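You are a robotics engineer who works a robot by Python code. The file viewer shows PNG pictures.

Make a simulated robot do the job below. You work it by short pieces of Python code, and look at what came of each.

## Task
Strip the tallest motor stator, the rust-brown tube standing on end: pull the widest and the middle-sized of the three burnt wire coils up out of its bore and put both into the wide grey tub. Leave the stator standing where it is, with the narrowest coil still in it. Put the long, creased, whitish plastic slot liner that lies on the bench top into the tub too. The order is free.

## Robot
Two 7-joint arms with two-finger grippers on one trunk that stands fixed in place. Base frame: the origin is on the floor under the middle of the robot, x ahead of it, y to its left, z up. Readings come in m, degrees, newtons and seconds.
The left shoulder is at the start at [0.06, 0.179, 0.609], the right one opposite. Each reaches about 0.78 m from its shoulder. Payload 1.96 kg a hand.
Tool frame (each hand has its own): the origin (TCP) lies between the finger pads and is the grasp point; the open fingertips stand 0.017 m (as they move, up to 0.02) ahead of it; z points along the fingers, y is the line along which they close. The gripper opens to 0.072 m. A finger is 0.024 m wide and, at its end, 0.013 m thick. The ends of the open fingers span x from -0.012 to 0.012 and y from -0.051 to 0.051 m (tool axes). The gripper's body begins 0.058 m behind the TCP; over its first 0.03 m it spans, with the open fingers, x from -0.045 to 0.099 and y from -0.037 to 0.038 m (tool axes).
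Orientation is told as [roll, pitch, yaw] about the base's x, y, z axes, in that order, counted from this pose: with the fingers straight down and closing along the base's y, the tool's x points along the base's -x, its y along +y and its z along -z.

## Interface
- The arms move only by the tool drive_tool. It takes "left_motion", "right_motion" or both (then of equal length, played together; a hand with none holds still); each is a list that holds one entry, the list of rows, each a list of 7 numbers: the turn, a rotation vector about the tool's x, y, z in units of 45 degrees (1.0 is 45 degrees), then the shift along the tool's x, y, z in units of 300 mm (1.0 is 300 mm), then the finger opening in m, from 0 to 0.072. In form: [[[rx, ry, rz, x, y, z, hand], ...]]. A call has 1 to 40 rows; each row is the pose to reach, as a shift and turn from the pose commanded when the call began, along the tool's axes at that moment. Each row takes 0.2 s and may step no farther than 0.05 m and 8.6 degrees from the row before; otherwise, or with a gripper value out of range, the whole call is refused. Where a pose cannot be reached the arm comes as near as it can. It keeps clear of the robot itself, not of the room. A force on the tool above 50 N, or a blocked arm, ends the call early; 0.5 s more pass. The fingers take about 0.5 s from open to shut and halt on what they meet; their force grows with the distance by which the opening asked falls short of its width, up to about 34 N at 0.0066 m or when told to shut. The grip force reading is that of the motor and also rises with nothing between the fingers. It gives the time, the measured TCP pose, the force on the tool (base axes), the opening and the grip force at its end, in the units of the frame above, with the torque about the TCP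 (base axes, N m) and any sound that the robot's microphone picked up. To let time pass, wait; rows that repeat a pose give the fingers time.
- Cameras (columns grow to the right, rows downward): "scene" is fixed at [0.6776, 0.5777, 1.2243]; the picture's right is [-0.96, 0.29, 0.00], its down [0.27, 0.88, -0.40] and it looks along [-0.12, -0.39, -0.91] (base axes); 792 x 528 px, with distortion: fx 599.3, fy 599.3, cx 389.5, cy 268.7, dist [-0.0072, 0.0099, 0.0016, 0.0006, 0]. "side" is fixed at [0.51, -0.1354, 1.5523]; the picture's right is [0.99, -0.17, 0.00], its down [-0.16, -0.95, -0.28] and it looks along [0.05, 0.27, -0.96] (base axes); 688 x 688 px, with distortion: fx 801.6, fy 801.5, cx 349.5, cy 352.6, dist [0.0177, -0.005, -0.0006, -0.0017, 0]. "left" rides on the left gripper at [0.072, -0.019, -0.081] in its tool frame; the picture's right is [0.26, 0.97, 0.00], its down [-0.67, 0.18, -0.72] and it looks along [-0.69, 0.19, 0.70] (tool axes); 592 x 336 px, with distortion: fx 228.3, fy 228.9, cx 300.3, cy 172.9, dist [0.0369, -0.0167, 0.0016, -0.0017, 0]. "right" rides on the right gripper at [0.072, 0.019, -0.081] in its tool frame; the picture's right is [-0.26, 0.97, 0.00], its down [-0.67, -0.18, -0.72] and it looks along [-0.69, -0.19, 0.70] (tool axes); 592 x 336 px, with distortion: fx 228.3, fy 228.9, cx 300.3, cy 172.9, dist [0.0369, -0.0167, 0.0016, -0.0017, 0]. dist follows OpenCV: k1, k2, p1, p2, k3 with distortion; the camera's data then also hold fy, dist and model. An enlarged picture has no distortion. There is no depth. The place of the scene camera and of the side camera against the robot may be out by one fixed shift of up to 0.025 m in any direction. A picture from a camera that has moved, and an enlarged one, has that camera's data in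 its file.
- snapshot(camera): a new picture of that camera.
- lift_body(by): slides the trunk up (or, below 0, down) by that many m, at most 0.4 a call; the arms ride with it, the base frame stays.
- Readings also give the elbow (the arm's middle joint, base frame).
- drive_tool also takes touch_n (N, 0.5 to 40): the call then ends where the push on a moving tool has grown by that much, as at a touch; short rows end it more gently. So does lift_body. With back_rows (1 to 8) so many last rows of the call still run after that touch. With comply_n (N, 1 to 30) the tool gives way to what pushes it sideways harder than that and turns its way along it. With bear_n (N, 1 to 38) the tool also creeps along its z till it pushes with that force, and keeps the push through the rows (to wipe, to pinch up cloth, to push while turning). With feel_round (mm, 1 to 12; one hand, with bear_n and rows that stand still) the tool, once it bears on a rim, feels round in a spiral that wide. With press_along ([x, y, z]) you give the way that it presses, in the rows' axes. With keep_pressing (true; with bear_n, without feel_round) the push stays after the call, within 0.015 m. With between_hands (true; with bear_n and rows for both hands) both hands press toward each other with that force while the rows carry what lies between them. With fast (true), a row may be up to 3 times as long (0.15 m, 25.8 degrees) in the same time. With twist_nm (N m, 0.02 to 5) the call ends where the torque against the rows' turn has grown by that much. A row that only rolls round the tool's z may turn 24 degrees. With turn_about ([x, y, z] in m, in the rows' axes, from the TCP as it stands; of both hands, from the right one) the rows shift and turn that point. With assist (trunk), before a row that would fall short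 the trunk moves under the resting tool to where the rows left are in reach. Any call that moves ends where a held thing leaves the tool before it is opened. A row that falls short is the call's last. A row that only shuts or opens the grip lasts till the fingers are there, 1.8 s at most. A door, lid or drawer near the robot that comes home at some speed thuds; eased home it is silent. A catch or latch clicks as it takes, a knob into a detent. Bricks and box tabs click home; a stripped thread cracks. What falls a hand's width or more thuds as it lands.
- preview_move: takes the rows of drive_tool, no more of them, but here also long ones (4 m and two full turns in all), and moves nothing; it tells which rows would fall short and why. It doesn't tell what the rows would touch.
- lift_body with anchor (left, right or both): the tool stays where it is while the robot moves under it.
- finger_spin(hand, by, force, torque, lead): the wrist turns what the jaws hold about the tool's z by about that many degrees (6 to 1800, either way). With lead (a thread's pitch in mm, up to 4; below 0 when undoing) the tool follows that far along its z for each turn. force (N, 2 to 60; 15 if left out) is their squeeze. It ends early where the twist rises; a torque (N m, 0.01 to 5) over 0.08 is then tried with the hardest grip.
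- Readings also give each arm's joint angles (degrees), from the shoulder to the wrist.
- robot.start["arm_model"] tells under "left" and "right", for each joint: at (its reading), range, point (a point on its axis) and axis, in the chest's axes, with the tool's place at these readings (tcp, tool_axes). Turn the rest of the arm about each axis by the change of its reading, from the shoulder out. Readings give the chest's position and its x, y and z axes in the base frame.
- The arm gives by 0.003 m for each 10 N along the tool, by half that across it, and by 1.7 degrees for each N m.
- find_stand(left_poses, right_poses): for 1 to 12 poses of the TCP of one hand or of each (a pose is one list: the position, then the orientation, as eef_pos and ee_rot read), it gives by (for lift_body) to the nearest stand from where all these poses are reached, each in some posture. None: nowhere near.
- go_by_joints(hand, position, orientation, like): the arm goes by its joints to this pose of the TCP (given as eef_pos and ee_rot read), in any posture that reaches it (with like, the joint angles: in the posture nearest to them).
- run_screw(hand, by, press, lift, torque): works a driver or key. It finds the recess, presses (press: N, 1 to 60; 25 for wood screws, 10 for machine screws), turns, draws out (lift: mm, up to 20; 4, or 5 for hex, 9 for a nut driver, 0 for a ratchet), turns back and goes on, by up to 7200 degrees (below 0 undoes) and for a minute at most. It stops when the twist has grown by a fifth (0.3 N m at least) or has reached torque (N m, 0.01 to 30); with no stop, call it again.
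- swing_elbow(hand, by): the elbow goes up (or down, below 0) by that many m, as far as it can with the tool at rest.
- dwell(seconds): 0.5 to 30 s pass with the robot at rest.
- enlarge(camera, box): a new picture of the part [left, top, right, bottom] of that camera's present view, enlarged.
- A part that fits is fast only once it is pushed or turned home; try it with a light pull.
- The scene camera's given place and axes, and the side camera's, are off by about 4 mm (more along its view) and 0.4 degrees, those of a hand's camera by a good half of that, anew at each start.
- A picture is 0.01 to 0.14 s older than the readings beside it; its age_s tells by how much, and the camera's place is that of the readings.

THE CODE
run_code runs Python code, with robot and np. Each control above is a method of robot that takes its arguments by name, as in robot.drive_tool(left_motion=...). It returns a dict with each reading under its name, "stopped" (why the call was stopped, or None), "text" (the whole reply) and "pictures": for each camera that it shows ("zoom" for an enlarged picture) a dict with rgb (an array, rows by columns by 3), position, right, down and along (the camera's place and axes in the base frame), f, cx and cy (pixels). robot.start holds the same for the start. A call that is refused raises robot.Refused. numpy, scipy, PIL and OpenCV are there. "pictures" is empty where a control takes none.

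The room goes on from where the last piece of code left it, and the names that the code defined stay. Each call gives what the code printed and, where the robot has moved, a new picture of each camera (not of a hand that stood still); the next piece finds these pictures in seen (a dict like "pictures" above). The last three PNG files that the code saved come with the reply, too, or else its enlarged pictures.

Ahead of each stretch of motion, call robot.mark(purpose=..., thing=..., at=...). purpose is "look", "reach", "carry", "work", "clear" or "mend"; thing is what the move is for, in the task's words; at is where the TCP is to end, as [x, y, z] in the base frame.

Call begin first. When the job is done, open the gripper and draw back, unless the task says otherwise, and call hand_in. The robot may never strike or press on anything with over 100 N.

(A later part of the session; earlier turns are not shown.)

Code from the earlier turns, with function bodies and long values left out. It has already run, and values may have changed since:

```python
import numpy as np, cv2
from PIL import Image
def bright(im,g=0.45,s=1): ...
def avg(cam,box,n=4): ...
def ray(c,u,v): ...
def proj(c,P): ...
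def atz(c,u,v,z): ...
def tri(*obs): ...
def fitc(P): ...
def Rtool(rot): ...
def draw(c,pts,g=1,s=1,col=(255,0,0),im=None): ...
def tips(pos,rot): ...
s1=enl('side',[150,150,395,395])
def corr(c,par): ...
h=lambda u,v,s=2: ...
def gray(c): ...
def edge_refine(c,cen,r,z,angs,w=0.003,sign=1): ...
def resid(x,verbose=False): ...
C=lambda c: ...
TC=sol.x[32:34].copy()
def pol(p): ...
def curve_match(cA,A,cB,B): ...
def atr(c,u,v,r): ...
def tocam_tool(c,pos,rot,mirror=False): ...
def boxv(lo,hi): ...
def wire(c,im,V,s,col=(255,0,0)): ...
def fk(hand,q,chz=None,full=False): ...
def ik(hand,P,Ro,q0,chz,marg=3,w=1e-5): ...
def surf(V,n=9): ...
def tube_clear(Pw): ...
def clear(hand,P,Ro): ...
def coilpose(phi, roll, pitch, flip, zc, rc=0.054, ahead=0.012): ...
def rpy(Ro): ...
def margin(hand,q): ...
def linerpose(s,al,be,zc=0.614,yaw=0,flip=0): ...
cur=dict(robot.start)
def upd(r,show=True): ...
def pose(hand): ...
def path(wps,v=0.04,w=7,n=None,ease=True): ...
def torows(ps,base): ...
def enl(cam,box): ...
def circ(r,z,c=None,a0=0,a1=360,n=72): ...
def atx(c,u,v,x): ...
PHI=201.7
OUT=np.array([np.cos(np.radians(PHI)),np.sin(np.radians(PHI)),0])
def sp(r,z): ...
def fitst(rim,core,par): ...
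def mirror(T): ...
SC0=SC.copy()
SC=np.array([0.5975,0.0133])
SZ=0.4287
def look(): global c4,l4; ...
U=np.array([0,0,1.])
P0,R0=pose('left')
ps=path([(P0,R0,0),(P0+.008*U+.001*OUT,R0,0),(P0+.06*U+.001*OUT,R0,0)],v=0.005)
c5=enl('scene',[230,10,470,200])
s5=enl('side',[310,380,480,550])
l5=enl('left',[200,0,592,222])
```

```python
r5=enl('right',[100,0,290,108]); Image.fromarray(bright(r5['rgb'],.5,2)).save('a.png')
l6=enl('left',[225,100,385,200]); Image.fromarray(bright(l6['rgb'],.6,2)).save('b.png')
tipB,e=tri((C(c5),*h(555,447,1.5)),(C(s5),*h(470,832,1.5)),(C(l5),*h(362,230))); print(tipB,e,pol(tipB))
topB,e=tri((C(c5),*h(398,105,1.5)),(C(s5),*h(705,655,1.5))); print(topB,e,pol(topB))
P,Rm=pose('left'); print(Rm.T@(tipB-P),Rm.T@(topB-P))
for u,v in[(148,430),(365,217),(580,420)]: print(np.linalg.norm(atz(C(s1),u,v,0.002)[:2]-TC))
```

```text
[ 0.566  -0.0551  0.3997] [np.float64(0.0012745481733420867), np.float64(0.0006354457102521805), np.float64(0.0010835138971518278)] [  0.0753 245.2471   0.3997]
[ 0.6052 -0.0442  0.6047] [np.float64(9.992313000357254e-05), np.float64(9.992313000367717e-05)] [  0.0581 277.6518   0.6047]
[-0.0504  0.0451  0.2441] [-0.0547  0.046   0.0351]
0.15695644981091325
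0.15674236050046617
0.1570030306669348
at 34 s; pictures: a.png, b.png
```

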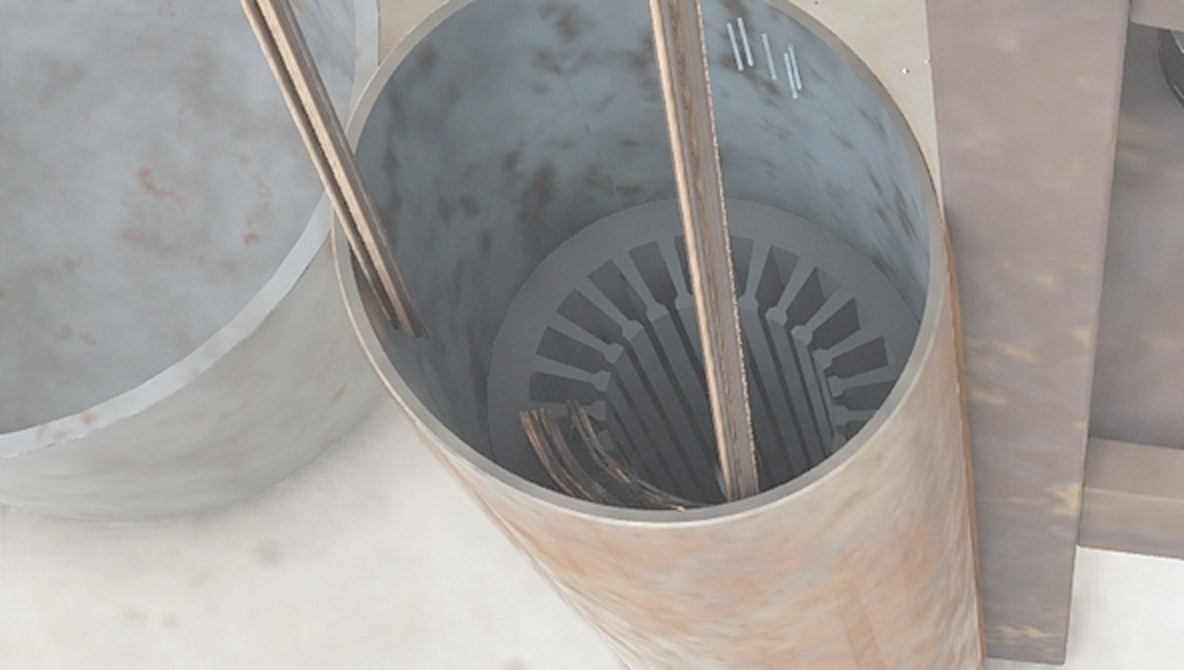

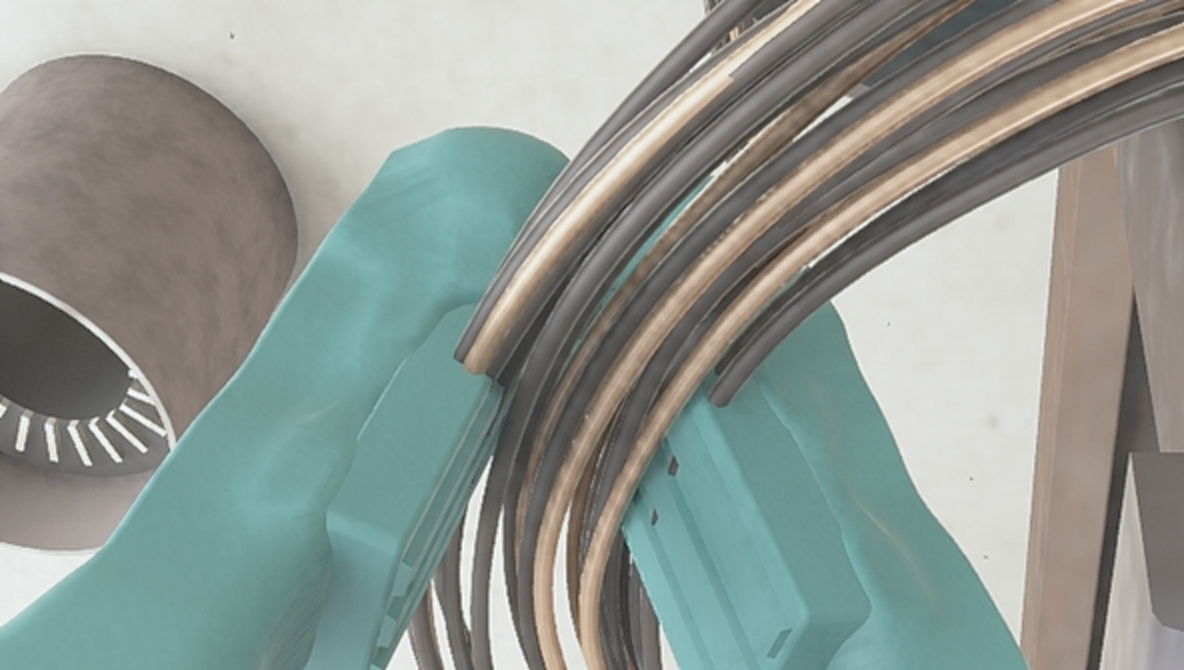

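```python
DA=130.; D=np.array([np.cos(np.radians(DA)),np.sin(np.radians(DA)),0])
def tp(s,z): return np.r_[TC,z]+s*D
def RT(roll): return coilpose(DA,roll,0,0,.3)[1]
qq=np.array(cur['left_joint angles'])
for P,Ro,chz in [(tp(.085,.625),RT(18),.826),(tp(.085,.285),RT(18),.486),(tp(-.07,.17),RT(25),.486),(tp(-.108,.058),RT(10),.486)]:
    qq,e=ik('left',P,Ro,qq,chz); print(np.round(qq),round(e,4),fk('left',qq,chz,True)[2][3])
P0,R0=pose('left')
ps=path([(P0,R0,0),(P0+.05*U,R0,0),(P0+[-.03,.04,.065],coilpose(196,14,0,0,.3)[1],0),(np.array([.47,.2,.705]),coilpose(170,18,0,0,.3)[1],0),(tp(.085,.625),RT(18),0)],v=0.028)
rows=torows(ps,(P0,R0)); print(len(ps)); pv=robot.preview_move(left_motion=rows)['text']; print(pv)
if 'every row' in pv:
    robot.mark(purpose='carry',thing='widest wire coil',at=[float(a) for a in tp(-.108,.058)])
    r=upd(robot.drive_tool(left_motion=rows))
    if r['stopped'] is None: upd(robot.lift_body(by=-0.34))
    c5=enl('scene',[330,288,690,528]); s5=enl('side',[150,150,395,395])
    Image.fromarray(bright(c5['rgb'],.7,1.5)).save('a.png'); Image.fromarray(bright(s5['rgb'],.7,1.5)).save('b.png')
```

```text
[ 78.  68.  63.  86. 102. -78.  42.] 0.0 [0.1451 0.421  0.913 ]
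[ 78.  68.  63.  86. 102. -78.  42.] 0.0 [0.1451 0.421  0.573 ]
[ 46.  87.  55.  63.  95. -81.  56.] 0.0 [0.2696 0.3507 0.4807]
[ 41. 104.  58.  45.  96. -65.  48.] 0.0 [0.2745 0.3228 0.4038]
27
every row is in reach
t: 40.4
left_eef_pos: [0.401, 0.5093, 0.6252]
left_ee_rot: [-18.0, 0.1, -140.0]
left_force: [0.5, -0.6, -2.2]
left_moment: [-0.02, -0.01, 0.0]
left_finger_gap: 0.0003
left_gripper_force: 29.4
left_joint angles: [82.5, 78.8, 75.4, 87.0, 88.8, -88.3, 43.5]
left_elbow: [0.1273, 0.4396, 0.8729]
right_eef_pos: [0.5304, -0.2525, 0.7507]
right_ee_rot: [27.1, 41.8, -101.5]
right_force: [-0.6, 0.2, -0.4]
right_moment: [-0.03, 0.01, -0.02]
right_finger_gap: 0.0282
right_gripper_force: 0.0
right_joint angles: [18.7, 24.6, -6.9, 107.8, 70.3, 49.6, 37.7]
right_elbow: [0.1931, -0.2316, 1.0593]
left joints allow a turn about the tool's z of: [210.0, -130.0]
trunk travel left (down, up): [-0.374, 0.616]
chest position: [0.0023, 0.0011, 0.8299]
chest axes: [[1.0, 0.0, -0.0018], [0.0, 1.0, -0.001], [0.0018, 0.001, 1.0]]
t: 45.0
left_eef_pos: [0.3992, 0.509, 0.2859]
left_ee_rot: [-18.0, 0.1, -140.0]
left_force: [-0.7, -0.5, -1.6]
left_moment: [-0.01, 0.03, 0.03]
left_finger_gap: 0.0003
left_gripper_force: 29.6
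left_joint angles: [82.5, 78.8, 75.6, 87.1, 88.8, -88.5, 43.6]
left_elbow: [0.1278, 0.4381, 0.5325]
right_eef_pos: [0.5289, -0.2523, 0.4106]
right_ee_rot: [27.2, 41.8, -101.4]
right_force: [-0.5, 0.3, -1.1]
right_moment: [0.01, 0.01, -0.03]
right_finger_gap: 0.0282
right_gripper_force: 0.0
right_joint angles: [18.6, 24.5, -7.0, 107.7, 70.1, 49.7, 37.9]
right_elbow: [0.1951, -0.2285, 0.7203]
trunk travel left (down, up): [-0.034, 0.956]
chest position: [0.0013, -0.0, 0.4886]
chest axes: [[1.0, 0.0, -0.0019], [0.0, 1.0, -0.001], [0.0019, 0.001, 1.0]]
at 45 s; pictures: scene, right, left, side, a.png, b.png
```

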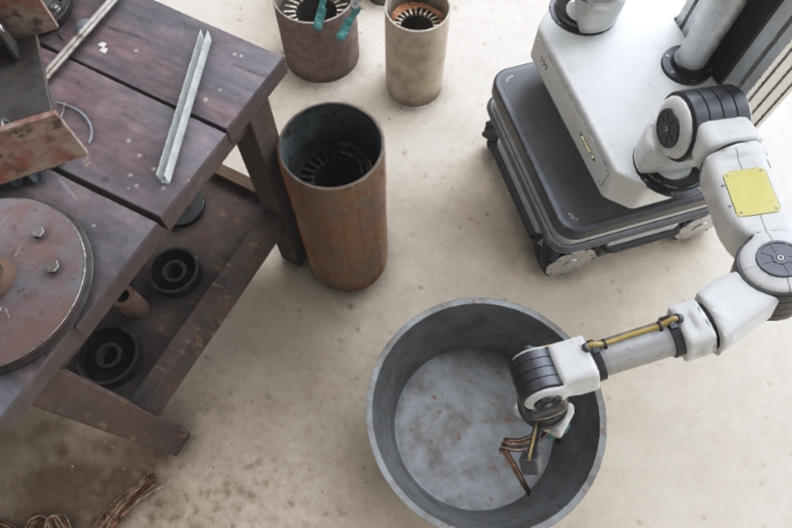

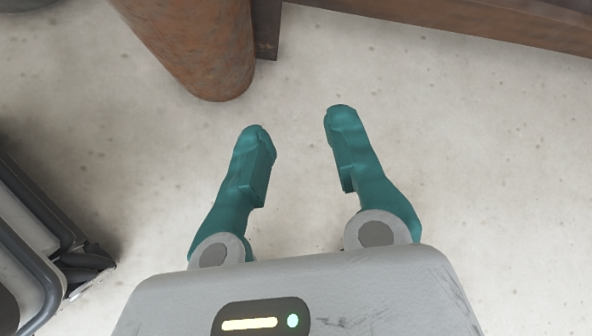

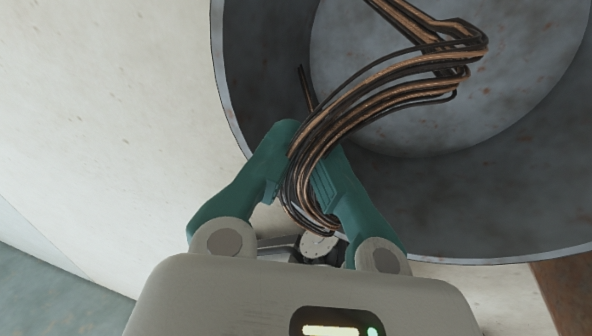

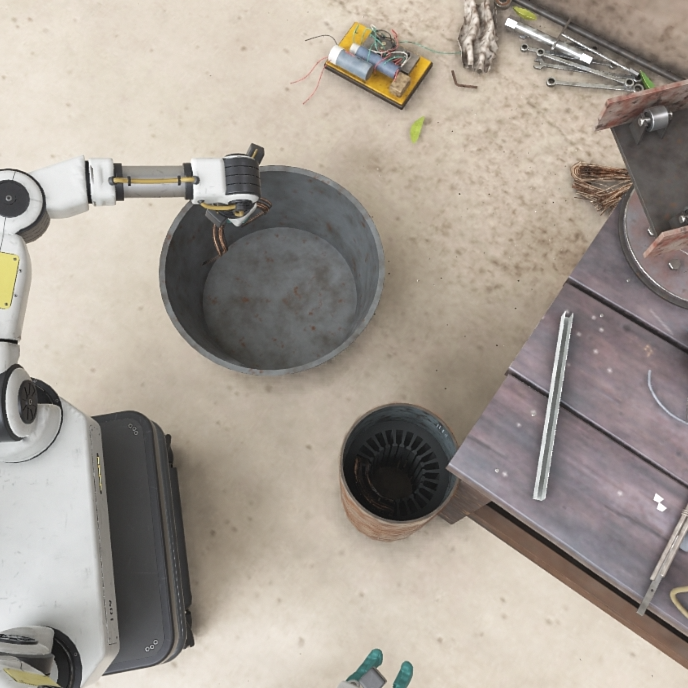

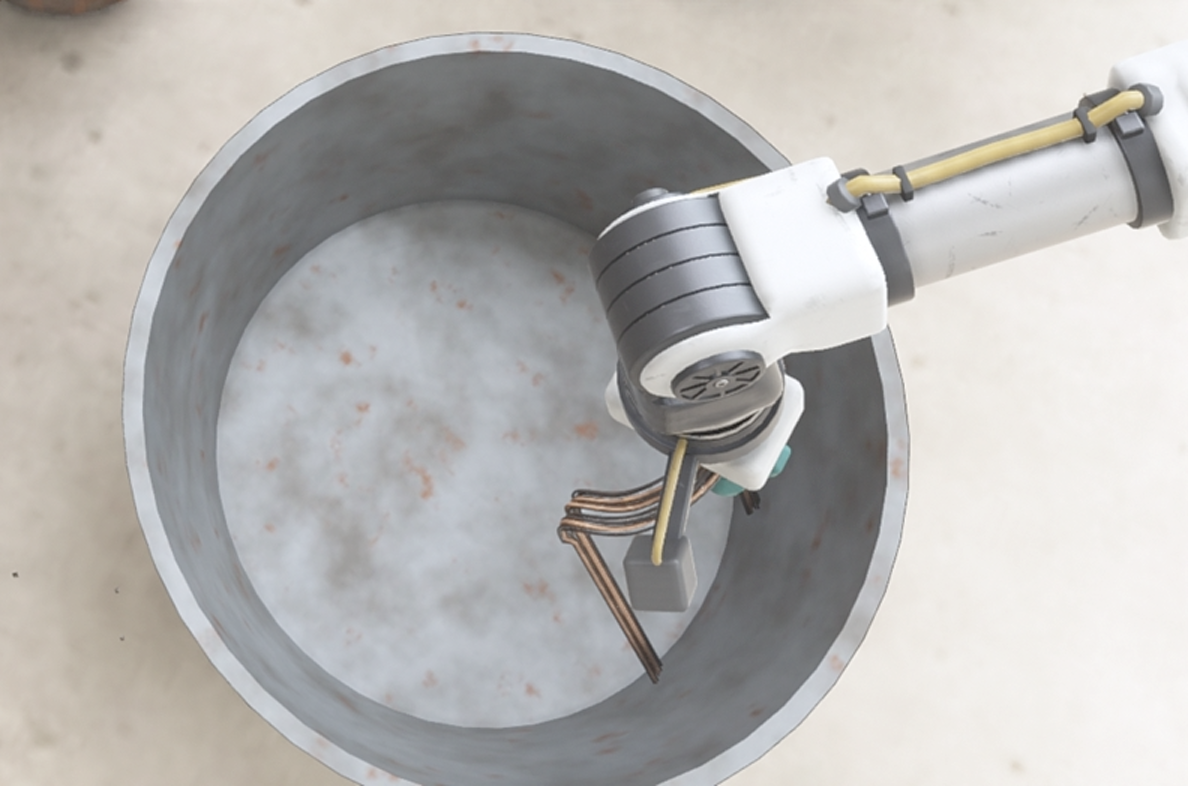

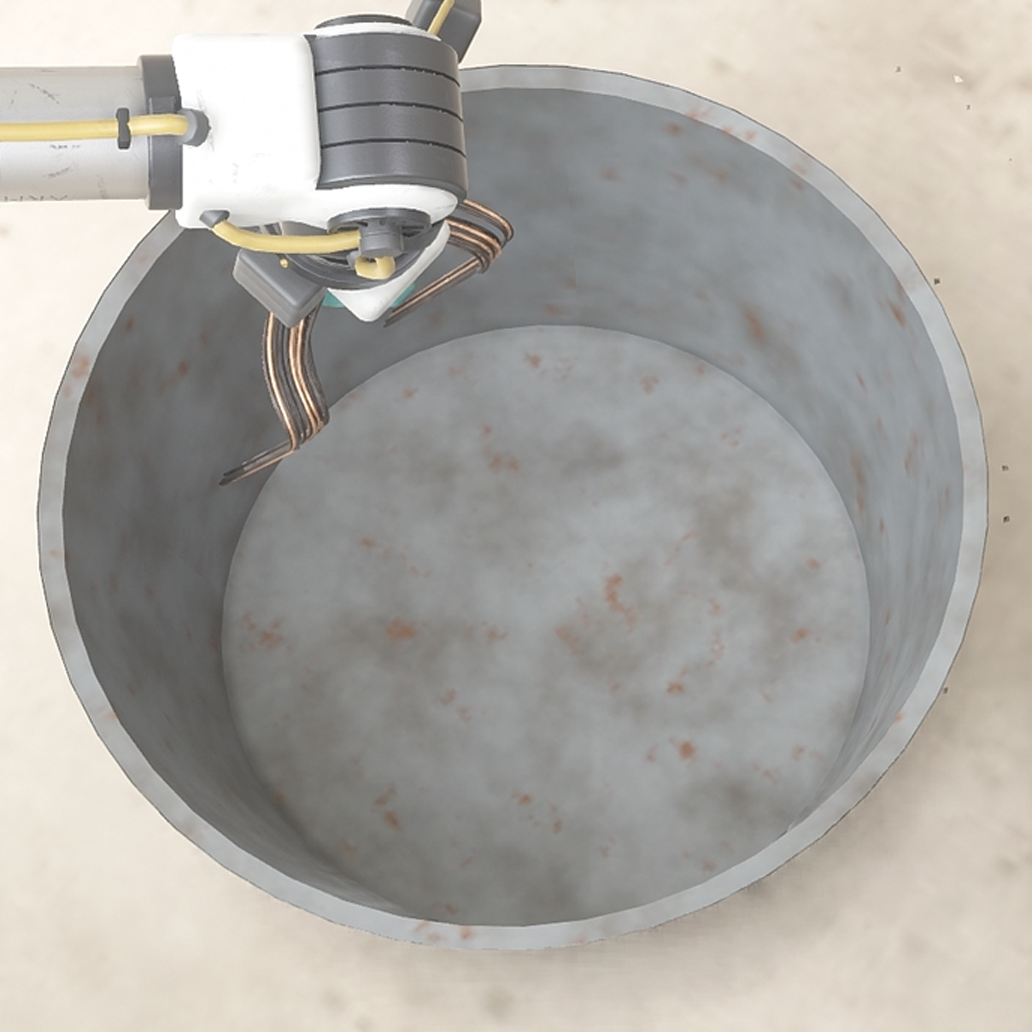

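```python
E=np.array([D[1],-D[0],0])
def tc(p): q=p-np.r_[TC,0]; return np.array([q@D,q@E,q[2]])
P,Rm=pose('left')
for a,b in [((657,678),(388,322)),((752,509),(224,481))]:
    p,e=tri((C(c5),*h(*a,1.5)),(C(s5),*h(*b,1.5))); print(tc(p),e[0],Rm.T@(p-P))
print(tc(P))
m1=enl('scene',[285,122,387,190]); m2=enl('side',[342,425,442,525])
Image.fromarray(bright(m1['rgb'],.4,1.5)).save('a.png'); Image.fromarray(bright(m2['rgb'],.4,1.5)).save('b.png')
```

```text
[0.1493 0.0594 0.0383] 0.0012773239846414416 [0.0594 0.016  0.2552]
[ 0.1525 -0.0529  0.0401] 0.0017254031875396326 [-0.0529  0.0124  0.2544]
[ 0.0856 -0.0005  0.2859]
at 45 s; pictures: a.png, b.png
```

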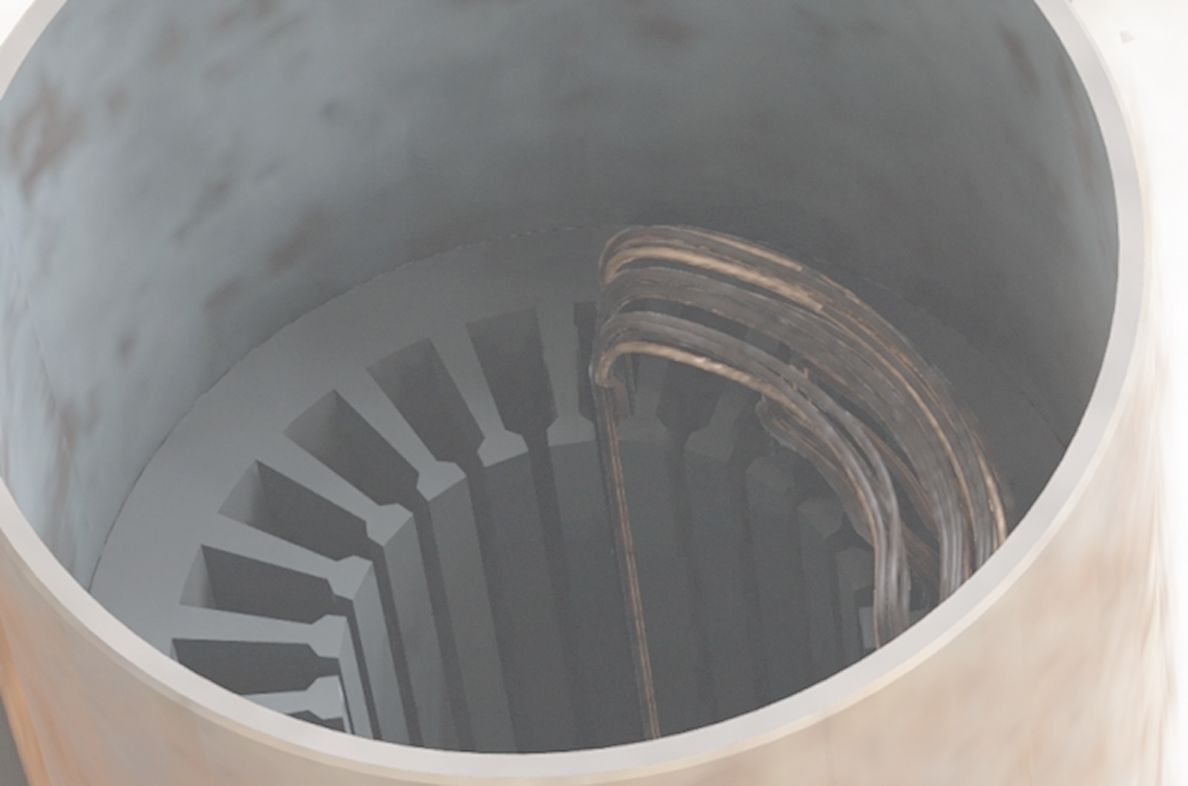

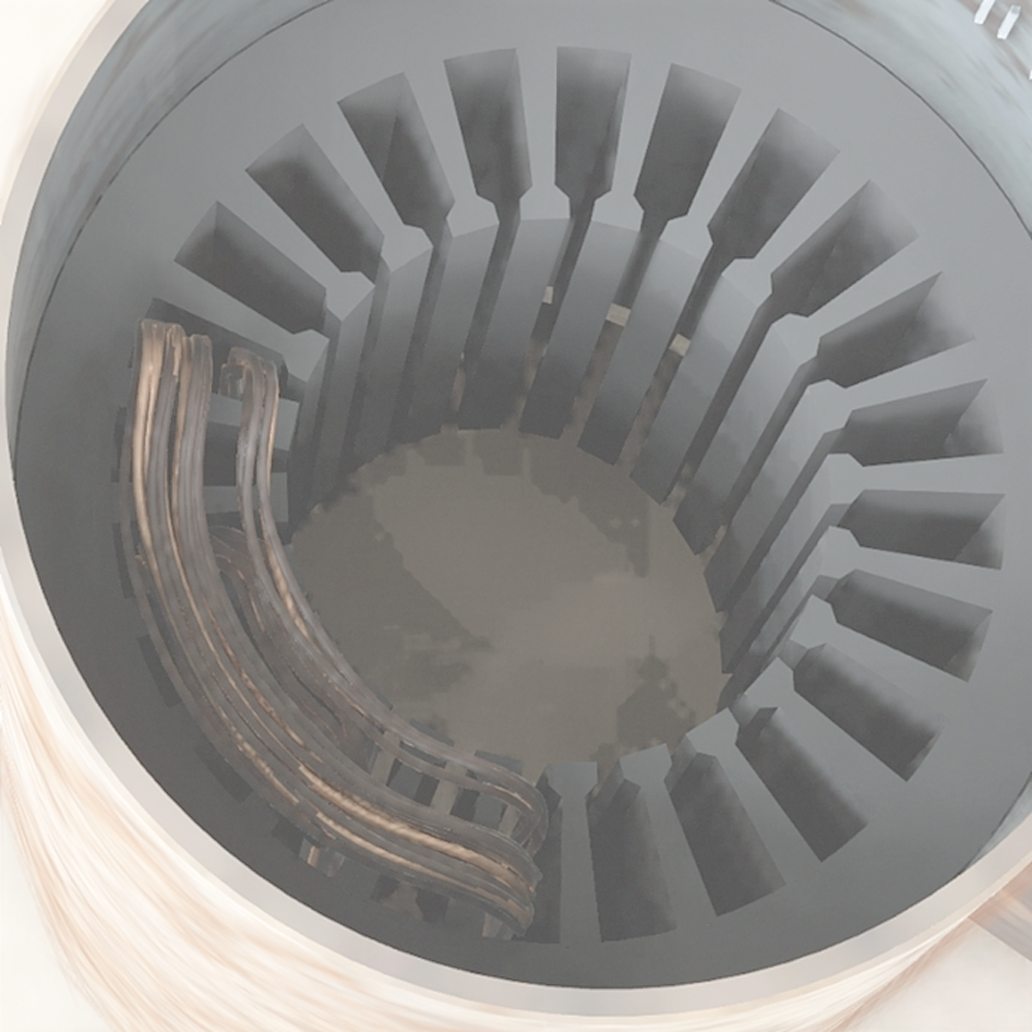

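```python
def lay(s0,L,zend,a0,z0=0.003):
    a1=np.degrees(np.arccos((zend-z0)/L)); w=[]
    for a in np.linspace(a0,a1,6):
        w.append((tp(s0-L*np.sin(np.radians(a)),z0+L*np.cos(np.radians(a))),RT(np.interp(a,[a0,45,a1],[20,28,10])),0))
    return w
P0,R0=pose('left')
ps=path([(P0,R0,0)]+lay(.134,.255,.062,19),v=0.018)
rows=torows(ps,(P0,R0)); print(len(ps),tc(ps[-1][0])); pv=robot.preview_move(left_motion=rows)['text']; print(pv)
def looktub():
    global c5,s5
    c5=enl('scene',[330,288,690,528]); s5=enl('side',[150,150,395,395])
    Image.fromarray(bright(c5['rgb'],.7,1.5)).save('a.png'); Image.fromarray(bright(s5['rgb'],.7,1.5)).save('b.png')
if 'every row' in pv:
    r=upd(robot.drive_tool(left_motion=rows)); looktub()
```

```text
22 [-0.1141  0.      0.062 ]
every row is in reach
t: 46.8
left_eef_pos: [0.4405, 0.4586, 0.2317]
left_ee_rot: [-22.2, 0.1, -139.7]
left_force: [1.2, -0.4, -0.5]
left_moment: [0.01, -0.01, -0.02]
left_finger_gap: 0.0003
left_gripper_force: 32.0
left_joint angles: [69.1, 84.3, 69.5, 81.1, 85.0, -88.0, 52.4]
left_elbow: [0.1869, 0.4202, 0.5034]
right_eef_pos: [0.5287, -0.2514, 0.4104]
right_ee_rot: [27.2, 41.8, -101.4]
right_force: [0.5, -0.2, -0.4]
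right_moment: [0.01, 0.0, -0.01]
right_finger_gap: 0.0282
right_gripper_force: 0.0
right_joint angles: [18.6, 24.6, -7.0, 107.7, 70.2, 49.6, 37.8]
right_elbow: [0.1956, -0.2289, 0.7212]
left joints allow a turn about the tool's z of: [220.0, -120.0]
trunk travel left (down, up): [-0.034, 0.956]
chest position: [0.0014, -0.0002, 0.4886]
chest axes: [[1.0, 0.0001, -0.0021], [-0.0001, 1.0, -0.0006], [0.0021, 0.0006, 1.0]]
stopped in row 8 (left hand): the held thing left the tool; the commanded pose is now the measured one
at 47 s; pictures: scene, left, side, a.png, b.png
```

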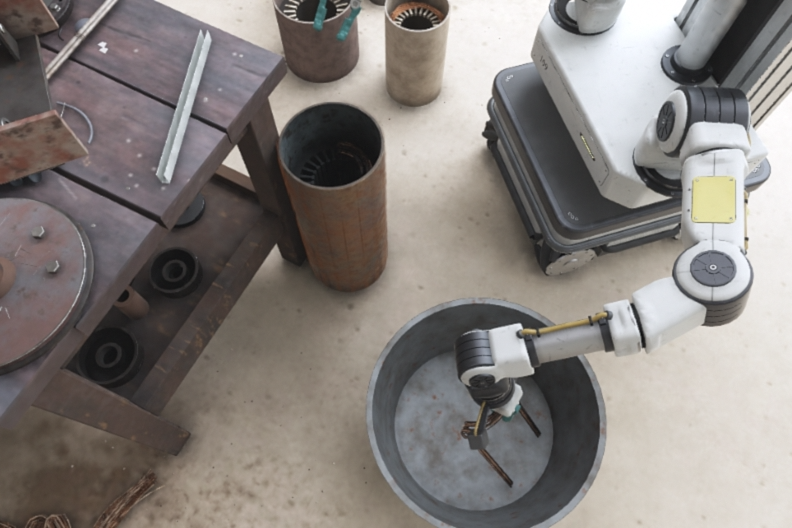

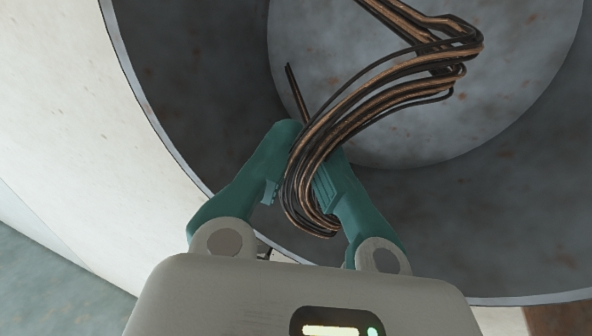

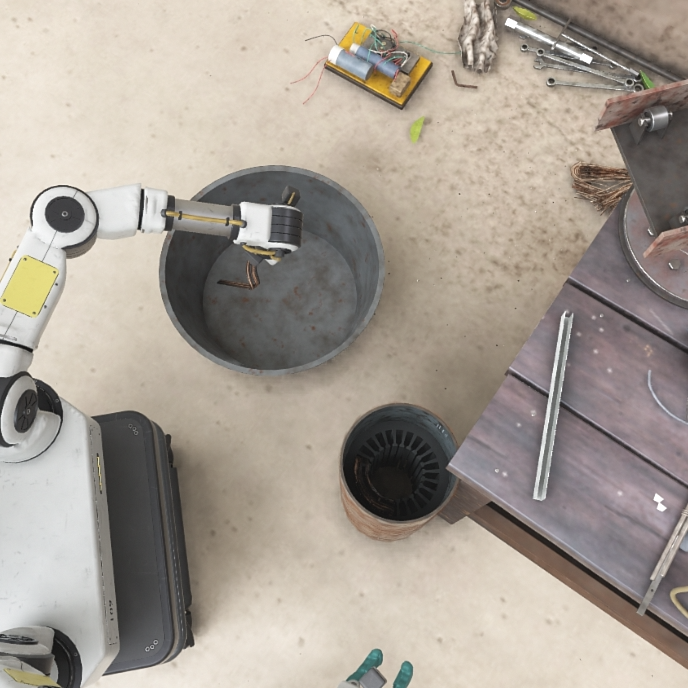

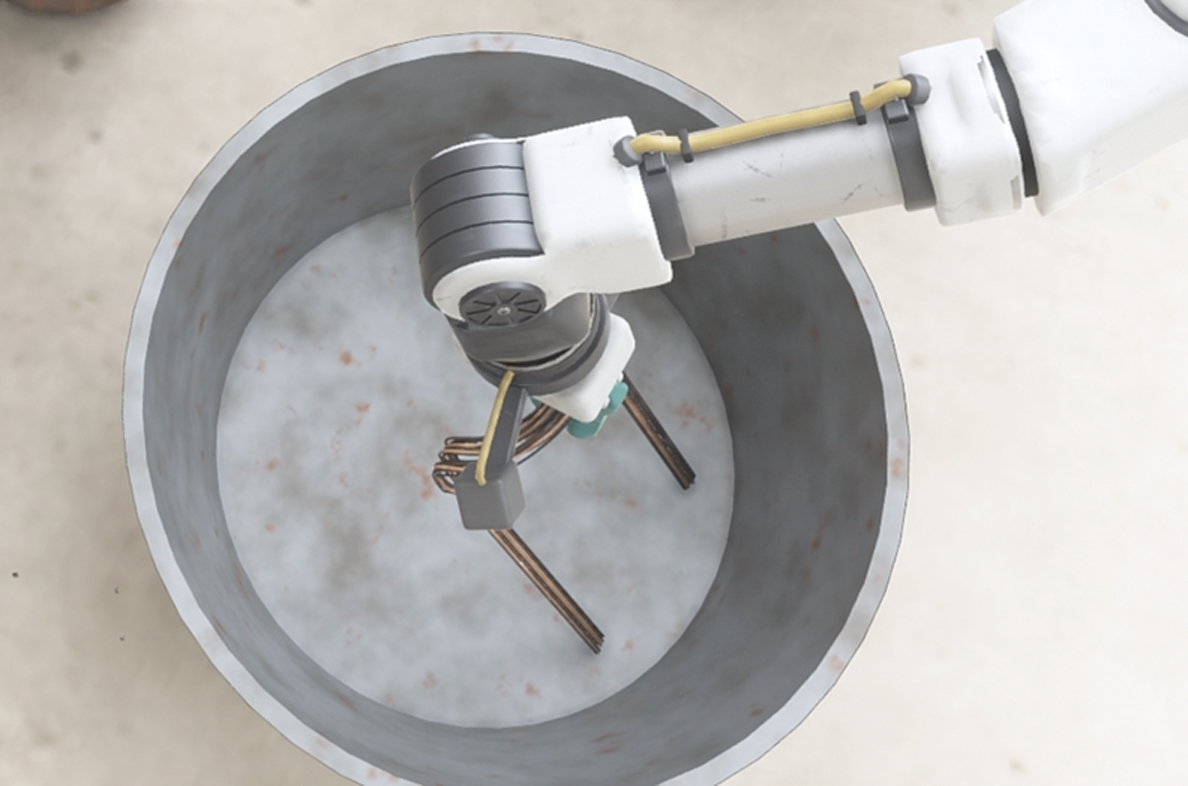

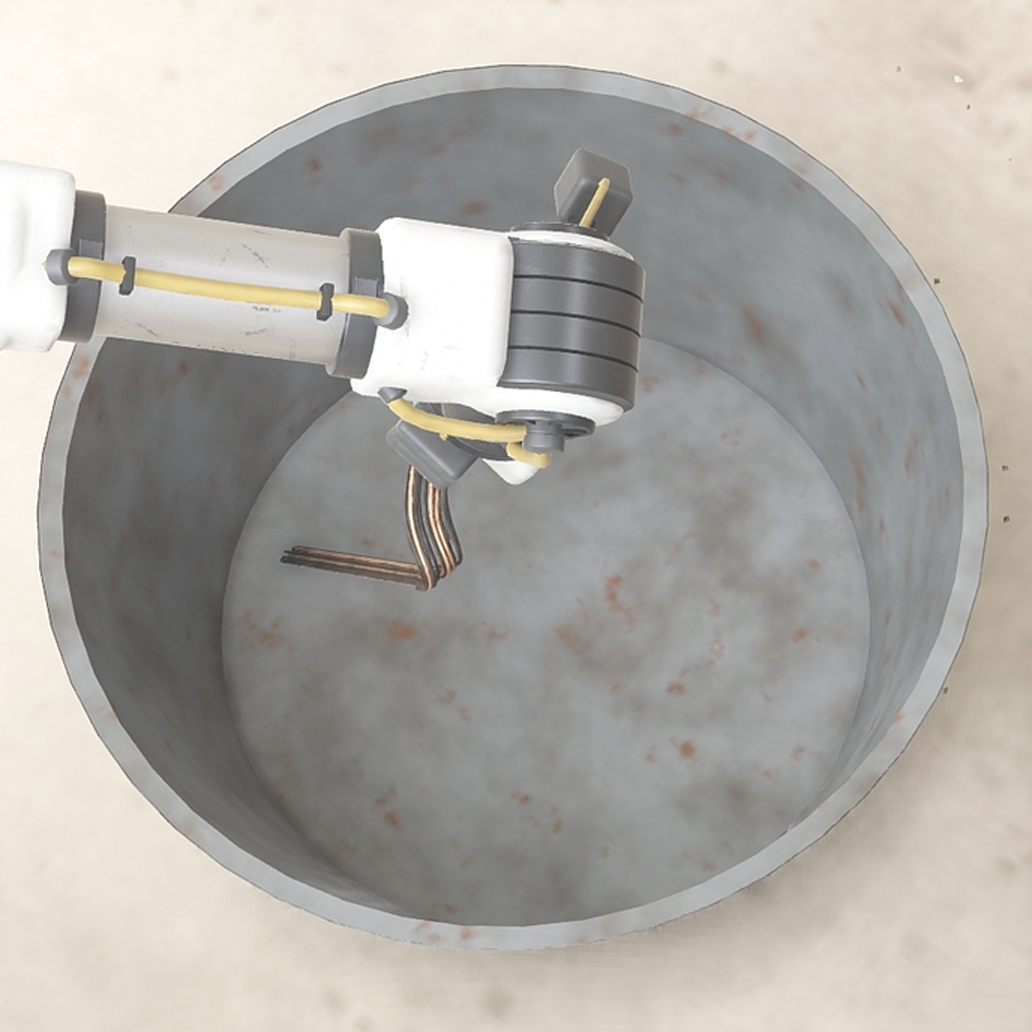

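```python
p,e=tri((C(c5),*h(690,484,1.5)),(C(s5),*h(286,554,1.5))); print(tc(p),e[0]); p2=atz(C(c5),*h(600,648,1.5),p[2]); print(tc(p2))
P0,R0=pose('left'); s0=(tc(p)[0]+tc(p2)[0])/2; q=tc(P0); L=np.hypot(s0-q[0],q[2]-.003); a0=np.degrees(np.arctan2(s0-q[0],q[2]-.003)); print(s0,L,a0)
w=[(P0,R0,0)]
for a,ds,LL,ro in [(38,0,.252,26),(50,0.002,.252,24),(60,.006,.252,18),(69,.010,.252,12),(76.3,.012,.252,8)]:
    w.append((tp(s0+ds-LL*np.sin(np.radians(a)),.003+LL*np.cos(np.radians(a))),RT(ro),0))
ps=path(w,v=0.018); rows=torows(ps,(P0,R0)); print(len(ps),tc(ps[-1][0]))
if tc(ps[-1][0])[0]>-0.122:
    r=upd(robot.drive_tool(left_motion=rows)); looktub()
```

```text
[ 0.1196 -0.0548  0.0027] 0.0009188716682670295
[0.118  0.0579 0.0027]
0.11876888707415666 0.24892882379042805 23.25793757270415
16 [-0.1141  0.      0.0627]
t: 50.7
left_eef_pos: [0.5286, 0.356, 0.0614]
left_ee_rot: [-8.3, 0.0, -140.0]
left_force: [-1.0, 0.2, 0.3]
left_moment: [-0.02, 0.0, -0.01]
left_finger_gap: 0.0003
left_gripper_force: 28.8
left_joint angles: [43.9, 107.8, 68.5, 46.6, 84.8, -68.3, 48.5]
left_elbow: [0.2634, 0.3327, 0.3938]
right_eef_pos: [0.5287, -0.2516, 0.4103]
right_ee_rot: [27.2, 41.8, -101.4]
right_force: [0.3, 0.8, -0.1]
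right_moment: [0.0, -0.01, -0.02]
right_finger_gap: 0.0282
right_gripper_force: 0.0
right_joint angles: [18.7, 24.5, -7.0, 107.8, 70.2, 49.7, 37.8]
right_elbow: [0.1943, -0.2255, 0.7206]
left joints allow a turn about the tool's z of: [220.0, -120.0]
trunk travel left (down, up): [-0.034, 0.956]
chest position: [0.0016, -0.0003, 0.4886]
chest axes: [[1.0, 0.0, -0.0024], [0.0, 1.0, -0.0004], [0.0024, 0.0004, 1.0]]
at 51 s; pictures: scene, left, side, a.png, b.png
```

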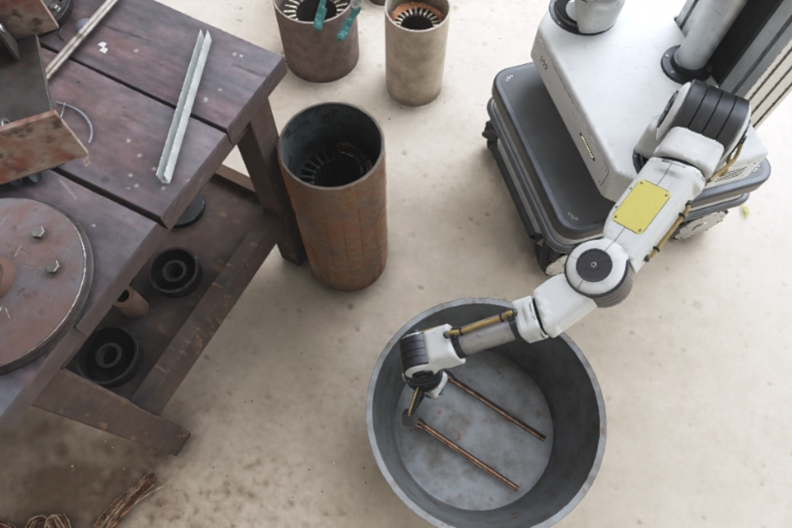

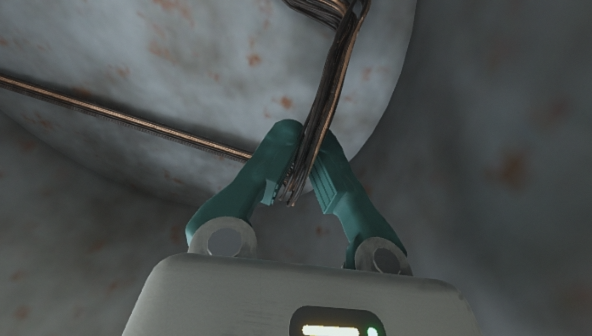

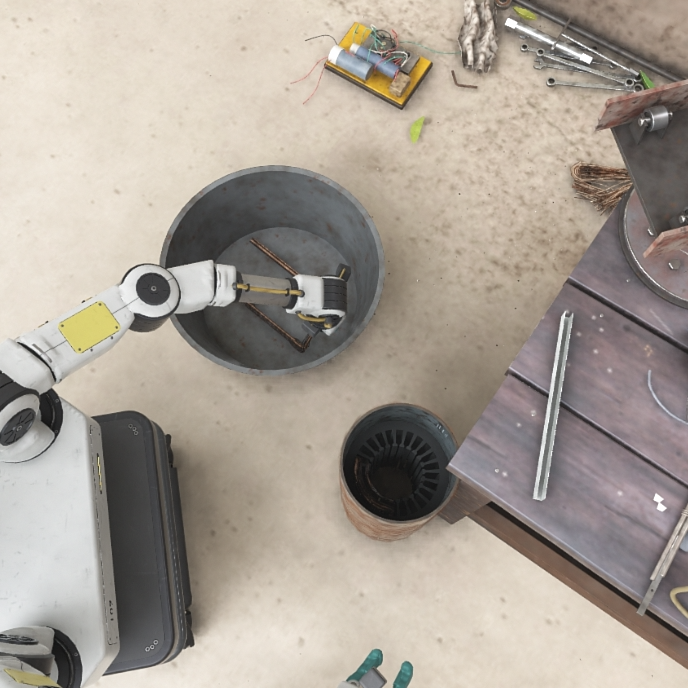

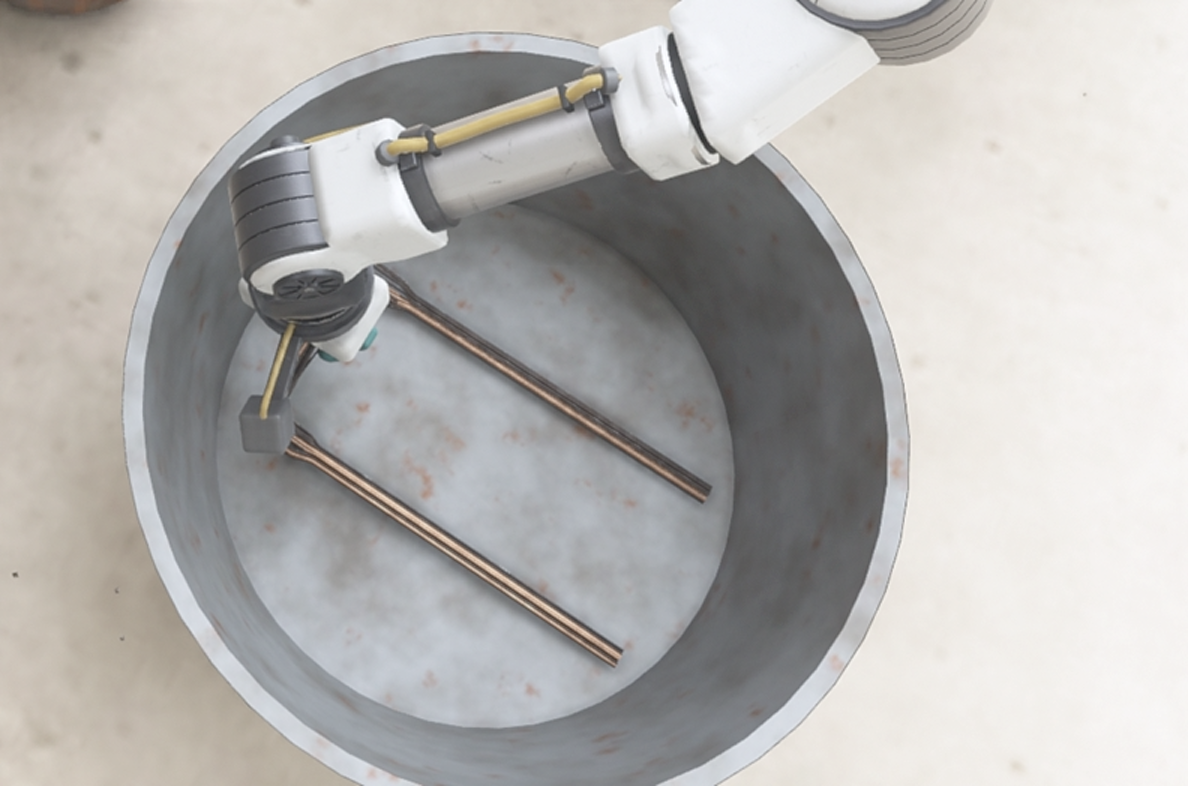

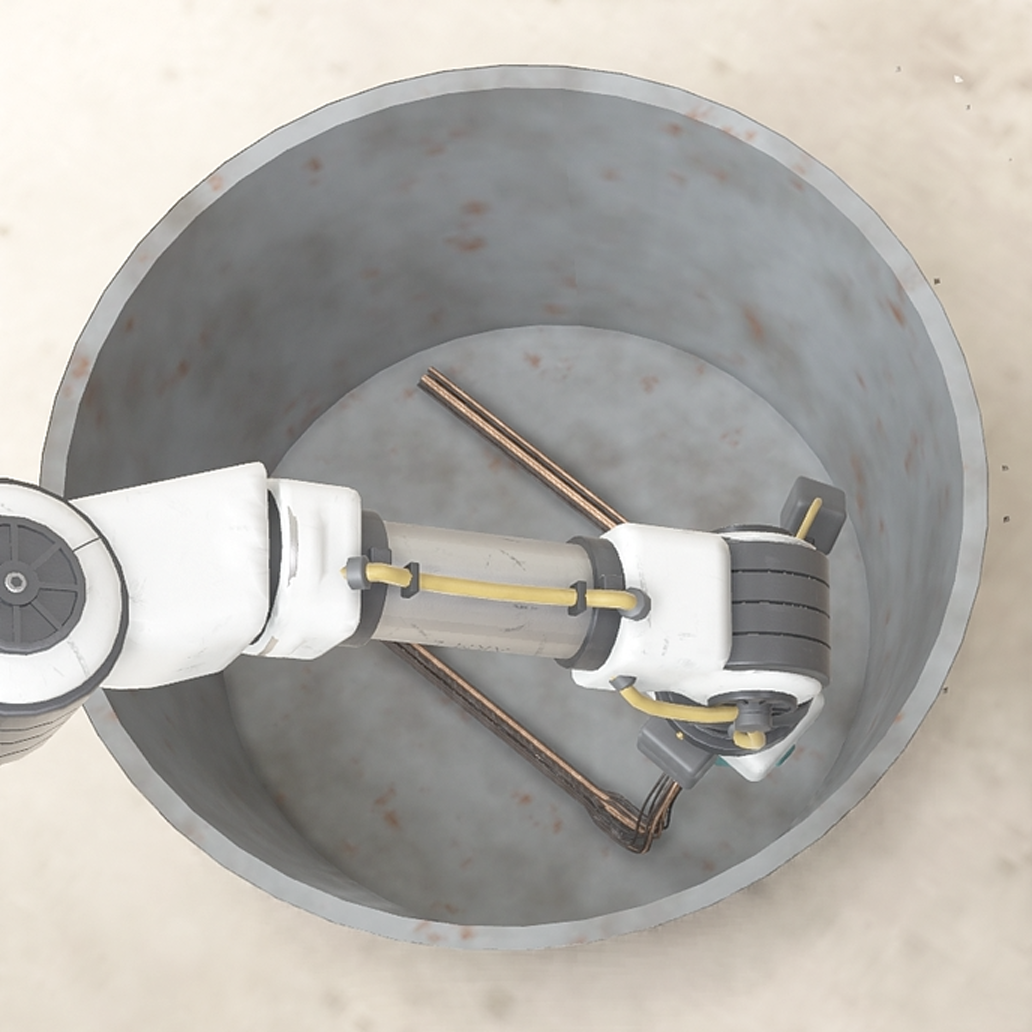

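```python
SC1=SC.copy(); SC=SC0
print('outer bright'); curve_match(C(m1),[(650,252),(700,257),(750,272),(810,303)],C(m2),[(290,798),(330,824),(380,850),(440,875),(490,897),(520,912)])
print('inner bright'); curve_match(C(m1),[(650,349),(700,362),(760,388),(800,413)],C(m2),[(290,598),(330,665),(380,712),(440,755),(490,782),(525,808)])
print('narrow',[pol(atr(C(m1),*h(*p,1.5),r)) for p,r in[((795,380),.055),((795,380),.06),((780,430),.045),((770,405),.047)]],pol(atz(C(m2),*h(222,560,1.5),.333)),pol(atz(C(m2),*h(315,850,1.5),.333)),pol(atz(C(m2),*h(200,720,1.5),.346)),pol(atz(C(m2),*h(315,620,1.5),.346)))
SC=SC1
for roll in (15,16,17,18):
  for yw in (0,3):
    for r in (.049,.052):
        Ro=coilpose(PHI+yw,roll,0,0,.3)[1]; print(roll,yw,r,{k:float(v) for k,v in clear('left',sp(r,.355),Ro).items()},pol(sp(r,.355)+Ro@[.008,-.026,.015])[0].round(4))
print({k:float(v) for k,v in clear('left',np.array([0.5525, -0.0059, 0.3646]),Rtool([-10.9,0,-68.2])).items()})
```

```text
outer bright
(650, 252) [array([  0.0614, 246.4756,   0.3442])]
(700, 257) [array([  0.0609, 238.9223,   0.3458])]
(750, 272) [array([  0.061 , 231.4231,   0.3451])]
(810, 303) [array([  0.0614, 222.0196,   0.3429])]
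inner bright
(650, 349) [array([  0.0455, 243.6667,   0.3419])]
(700, 362) [array([  0.0446, 233.0575,   0.3429])]
(760, 388) [array([  0.044 , 219.1779,   0.3438])]
(800, 413) [array([  0.0443, 209.0678,   0.3441])]
narrow [array([  0.055 , 221.4074,   0.331 ]), array([  0.06  , 225.0275,   0.322 ]), array([  0.045 , 216.2021,   0.3334]), array([  0.047 , 220.2679,   0.335 ])] [  0.0509 183.2643   0.333 ] [  0.0645 225.8062   0.333 ] [  0.0642 204.3222   0.346 ] [  0.0425 201.0419   0.346 ]
15 0 0.049 {'white': 6.2, 'box': 12.5, 'cam': 5.5, 'ring': 23.4, 'brk': 13.3} 0.0784
15 0 0.052 {'white': 3.3, 'box': 10.3, 'cam': 6.5, 'ring': 21.3, 'brk': 12.6} 0.0814
15 3 0.049 {'white': 5.4, 'box': 14.3, 'cam': 7.1, 'ring': 23.3, 'brk': 12.1} 0.0786
15 3 0.052 {'white': 2.5, 'box': 12.0, 'cam': 8.0, 'ring': 21.2, 'brk': 11.5} 0.0816
16 0 0.049 {'white': 7.3, 'box': 13.3, 'cam': 5.0, 'ring': 24.7, 'brk': 13.4} 0.0785
16 0 0.052 {'white': 4.4, 'box': 11.1, 'cam': 5.9, 'ring': 22.6, 'brk': 12.7} 0.0815
16 3 0.049 {'white': 6.4, 'box': 15.1, 'cam': 6.6, 'ring': 24.6, 'brk': 12.1} 0.0788
16 3 0.052 {'white': 3.6, 'box': 12.8, 'cam': 7.4, 'ring': 22.4, 'brk': 11.5} 0.0818
17 0 0.049 {'white': 8.4, 'box': 14.1, 'cam': 4.5, 'ring': 26.1, 'brk': 13.5} 0.0787
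17 0 0.052 {'white': 5.6, 'box': 11.8, 'cam': 5.3, 'ring': 23.8, 'brk': 12.8} 0.0816
17 3 0.049 {'white': 7.5, 'box': 15.8, 'cam': 6.1, 'ring': 25.8, 'brk': 12.2} 0.0789
17 3 0.052 {'white': 4.7, 'box': 13.7, 'cam': 6.8, 'ring': 23.6, 'brk': 11.5} 0.0819
18 0 0.049 {'white': 9.5, 'box': 14.8, 'cam': 4.0, 'ring': 27.4, 'brk': 13.7} 0.0788
18 0 0.052 {'white': 6.7, 'box': 12.6, 'cam': 4.7, 'ring': 25.1, 'brk': 12.9} 0.0818
18 3 0.049 {'white': 8.6, 'box': 16.6, 'cam': 5.6, 'ring': 27.1, 'brk': 12.2} 0.079
18 3 0.052 {'white': 5.8, 'box': 14.5, 'cam': 6.3, 'ring': 24.8, 'brk': 11.5} 0.082
{'white': 1.7, 'box': 8.7, 'cam': 14.1, 'ring': 26.6, 'brk': 22.2}
at 51 s; pictures: none, as the robot has not moved
```

```python
P0,R0=pose('left')
robot.mark(purpose='clear',thing='widest wire coil',at=[float(a) for a in P0+.12*U])
upd(robot.drive_tool(left_motion=torows([(P0-.003*U,R0,.022),(P0-.003*U,R0,.022)],(P0,R0))),False); print(cur['left_finger_gap'])
upd(robot.lift_body(by=0.12))
R15=coilpose(PHI+2,15.3,0,0,.3)[1]
P0,R0=pose('left')
ps=path([(P0,R0,.022),(np.array([.522,.335,.27]),coilpose(140,10,0,0,.3)[1],.022),(np.array([.52,.15,.465]),coilpose(182,14,0,0,.3)[1],.022),(sp(.045,.478),R15,.022),(sp(.046,.44),R15,.022),(sp(.048,.382),R15,.022)],v=0.028)
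rows=torows(ps,(P0,R0)); pv=robot.preview_move(left_motion=rows)['text']; print(len(ps),pv)
print(min(tube_clear(p+np.array([[x,y,.02] for x in(-.012,.012) for y in(-.028,0,.028)])@r.T) for p,r,g in ps if p[2]>.42))
if 'every row' in pv and abs(cur['left_force'][2])<1.6:
    robot.mark(purpose='reach',thing='middle-sized wire coil',at=[float(a) for a in sp(.051,.355)])
    upd(robot.drive_tool(left_motion=rows)); print(pol(pose('left')[0]))
    l5=enl('left',[0,0,592,336]); look()
    Image.fromarray(draw(C(l5),np.vstack([circ(.0801,SZ),circ(.0801,.322),circ(.0403,.322)]),.5,2)).save('c.png')
```

```text
0.0219
t: 53.7
left_eef_pos: [0.5275, 0.3582, 0.178]
left_ee_rot: [-8.3, 0.0, -140.0]
left_force: [-0.2, 0.3, -0.9]
left_moment: [-0.06, -0.01, 0.05]
left_finger_gap: 0.0219
left_gripper_force: 0.1
left_joint angles: [43.4, 108.8, 69.5, 45.3, 84.0, -68.4, 47.9]
left_elbow: [0.2652, 0.3283, 0.5132]
right_eef_pos: [0.5276, -0.2518, 0.5297]
right_ee_rot: [27.2, 41.8, -101.4]
right_force: [0.2, -0.2, 0.3]
right_moment: [0.03, -0.01, 0.01]
right_finger_gap: 0.0282
right_gripper_force: 0.1
right_joint angles: [18.5, 24.5, -7.1, 108.0, 70.3, 49.7, 37.6]
right_elbow: [0.1931, -0.2261, 0.8365]
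trunk travel left (down, up): [-0.154, 0.836]
chest position: [0.0012, 0.0002, 0.6072]
chest axes: [[1.0, 0.0, -0.0022], [0.0, 1.0, -0.0003], [0.0022, 0.0003, 1.0]]
28 every row is in reach
0.00029455591569799155
t: 60.2
left_eef_pos: [0.5536, -0.005, 0.3831]
left_ee_rot: [-15.3, -0.1, -66.1]
left_force: [0.0, 0.6, -0.9]
left_moment: [0.01, -0.02, -0.02]
left_finger_gap: 0.0219
left_gripper_force: 0.1
left_joint angles: [8.3, 90.9, 81.8, 47.1, 108.4, -90.4, 151.7]
left_elbow: [0.331, 0.1823, 0.6002]
right_eef_pos: [0.5292, -0.2523, 0.5291]
right_ee_rot: [27.1, 41.9, -101.3]
right_force: [0.1, -0.7, 0.7]
right_moment: [-0.03, 0.02, -0.01]
right_finger_gap: 0.0282
right_gripper_force: 0.0
right_joint angles: [18.5, 24.6, -7.1, 107.9, 70.4, 49.6, 37.5]
right_elbow: [0.1945, -0.2293, 0.8398]
left joints allow a turn about the tool's z of: [320.0, -20.0]
trunk travel left (down, up): [-0.154, 0.836]
chest position: [0.0008, -0.0007, 0.609]
chest axes: [[1.0, 0.0, -0.0025], [0.0, 1.0, 0.0007], [0.0025, -0.0007, 1.0]]
[  0.0476 202.6291   0.3831]
at 60 s; pictures: scene, right, left, side, a.png, b.png, c.png
```

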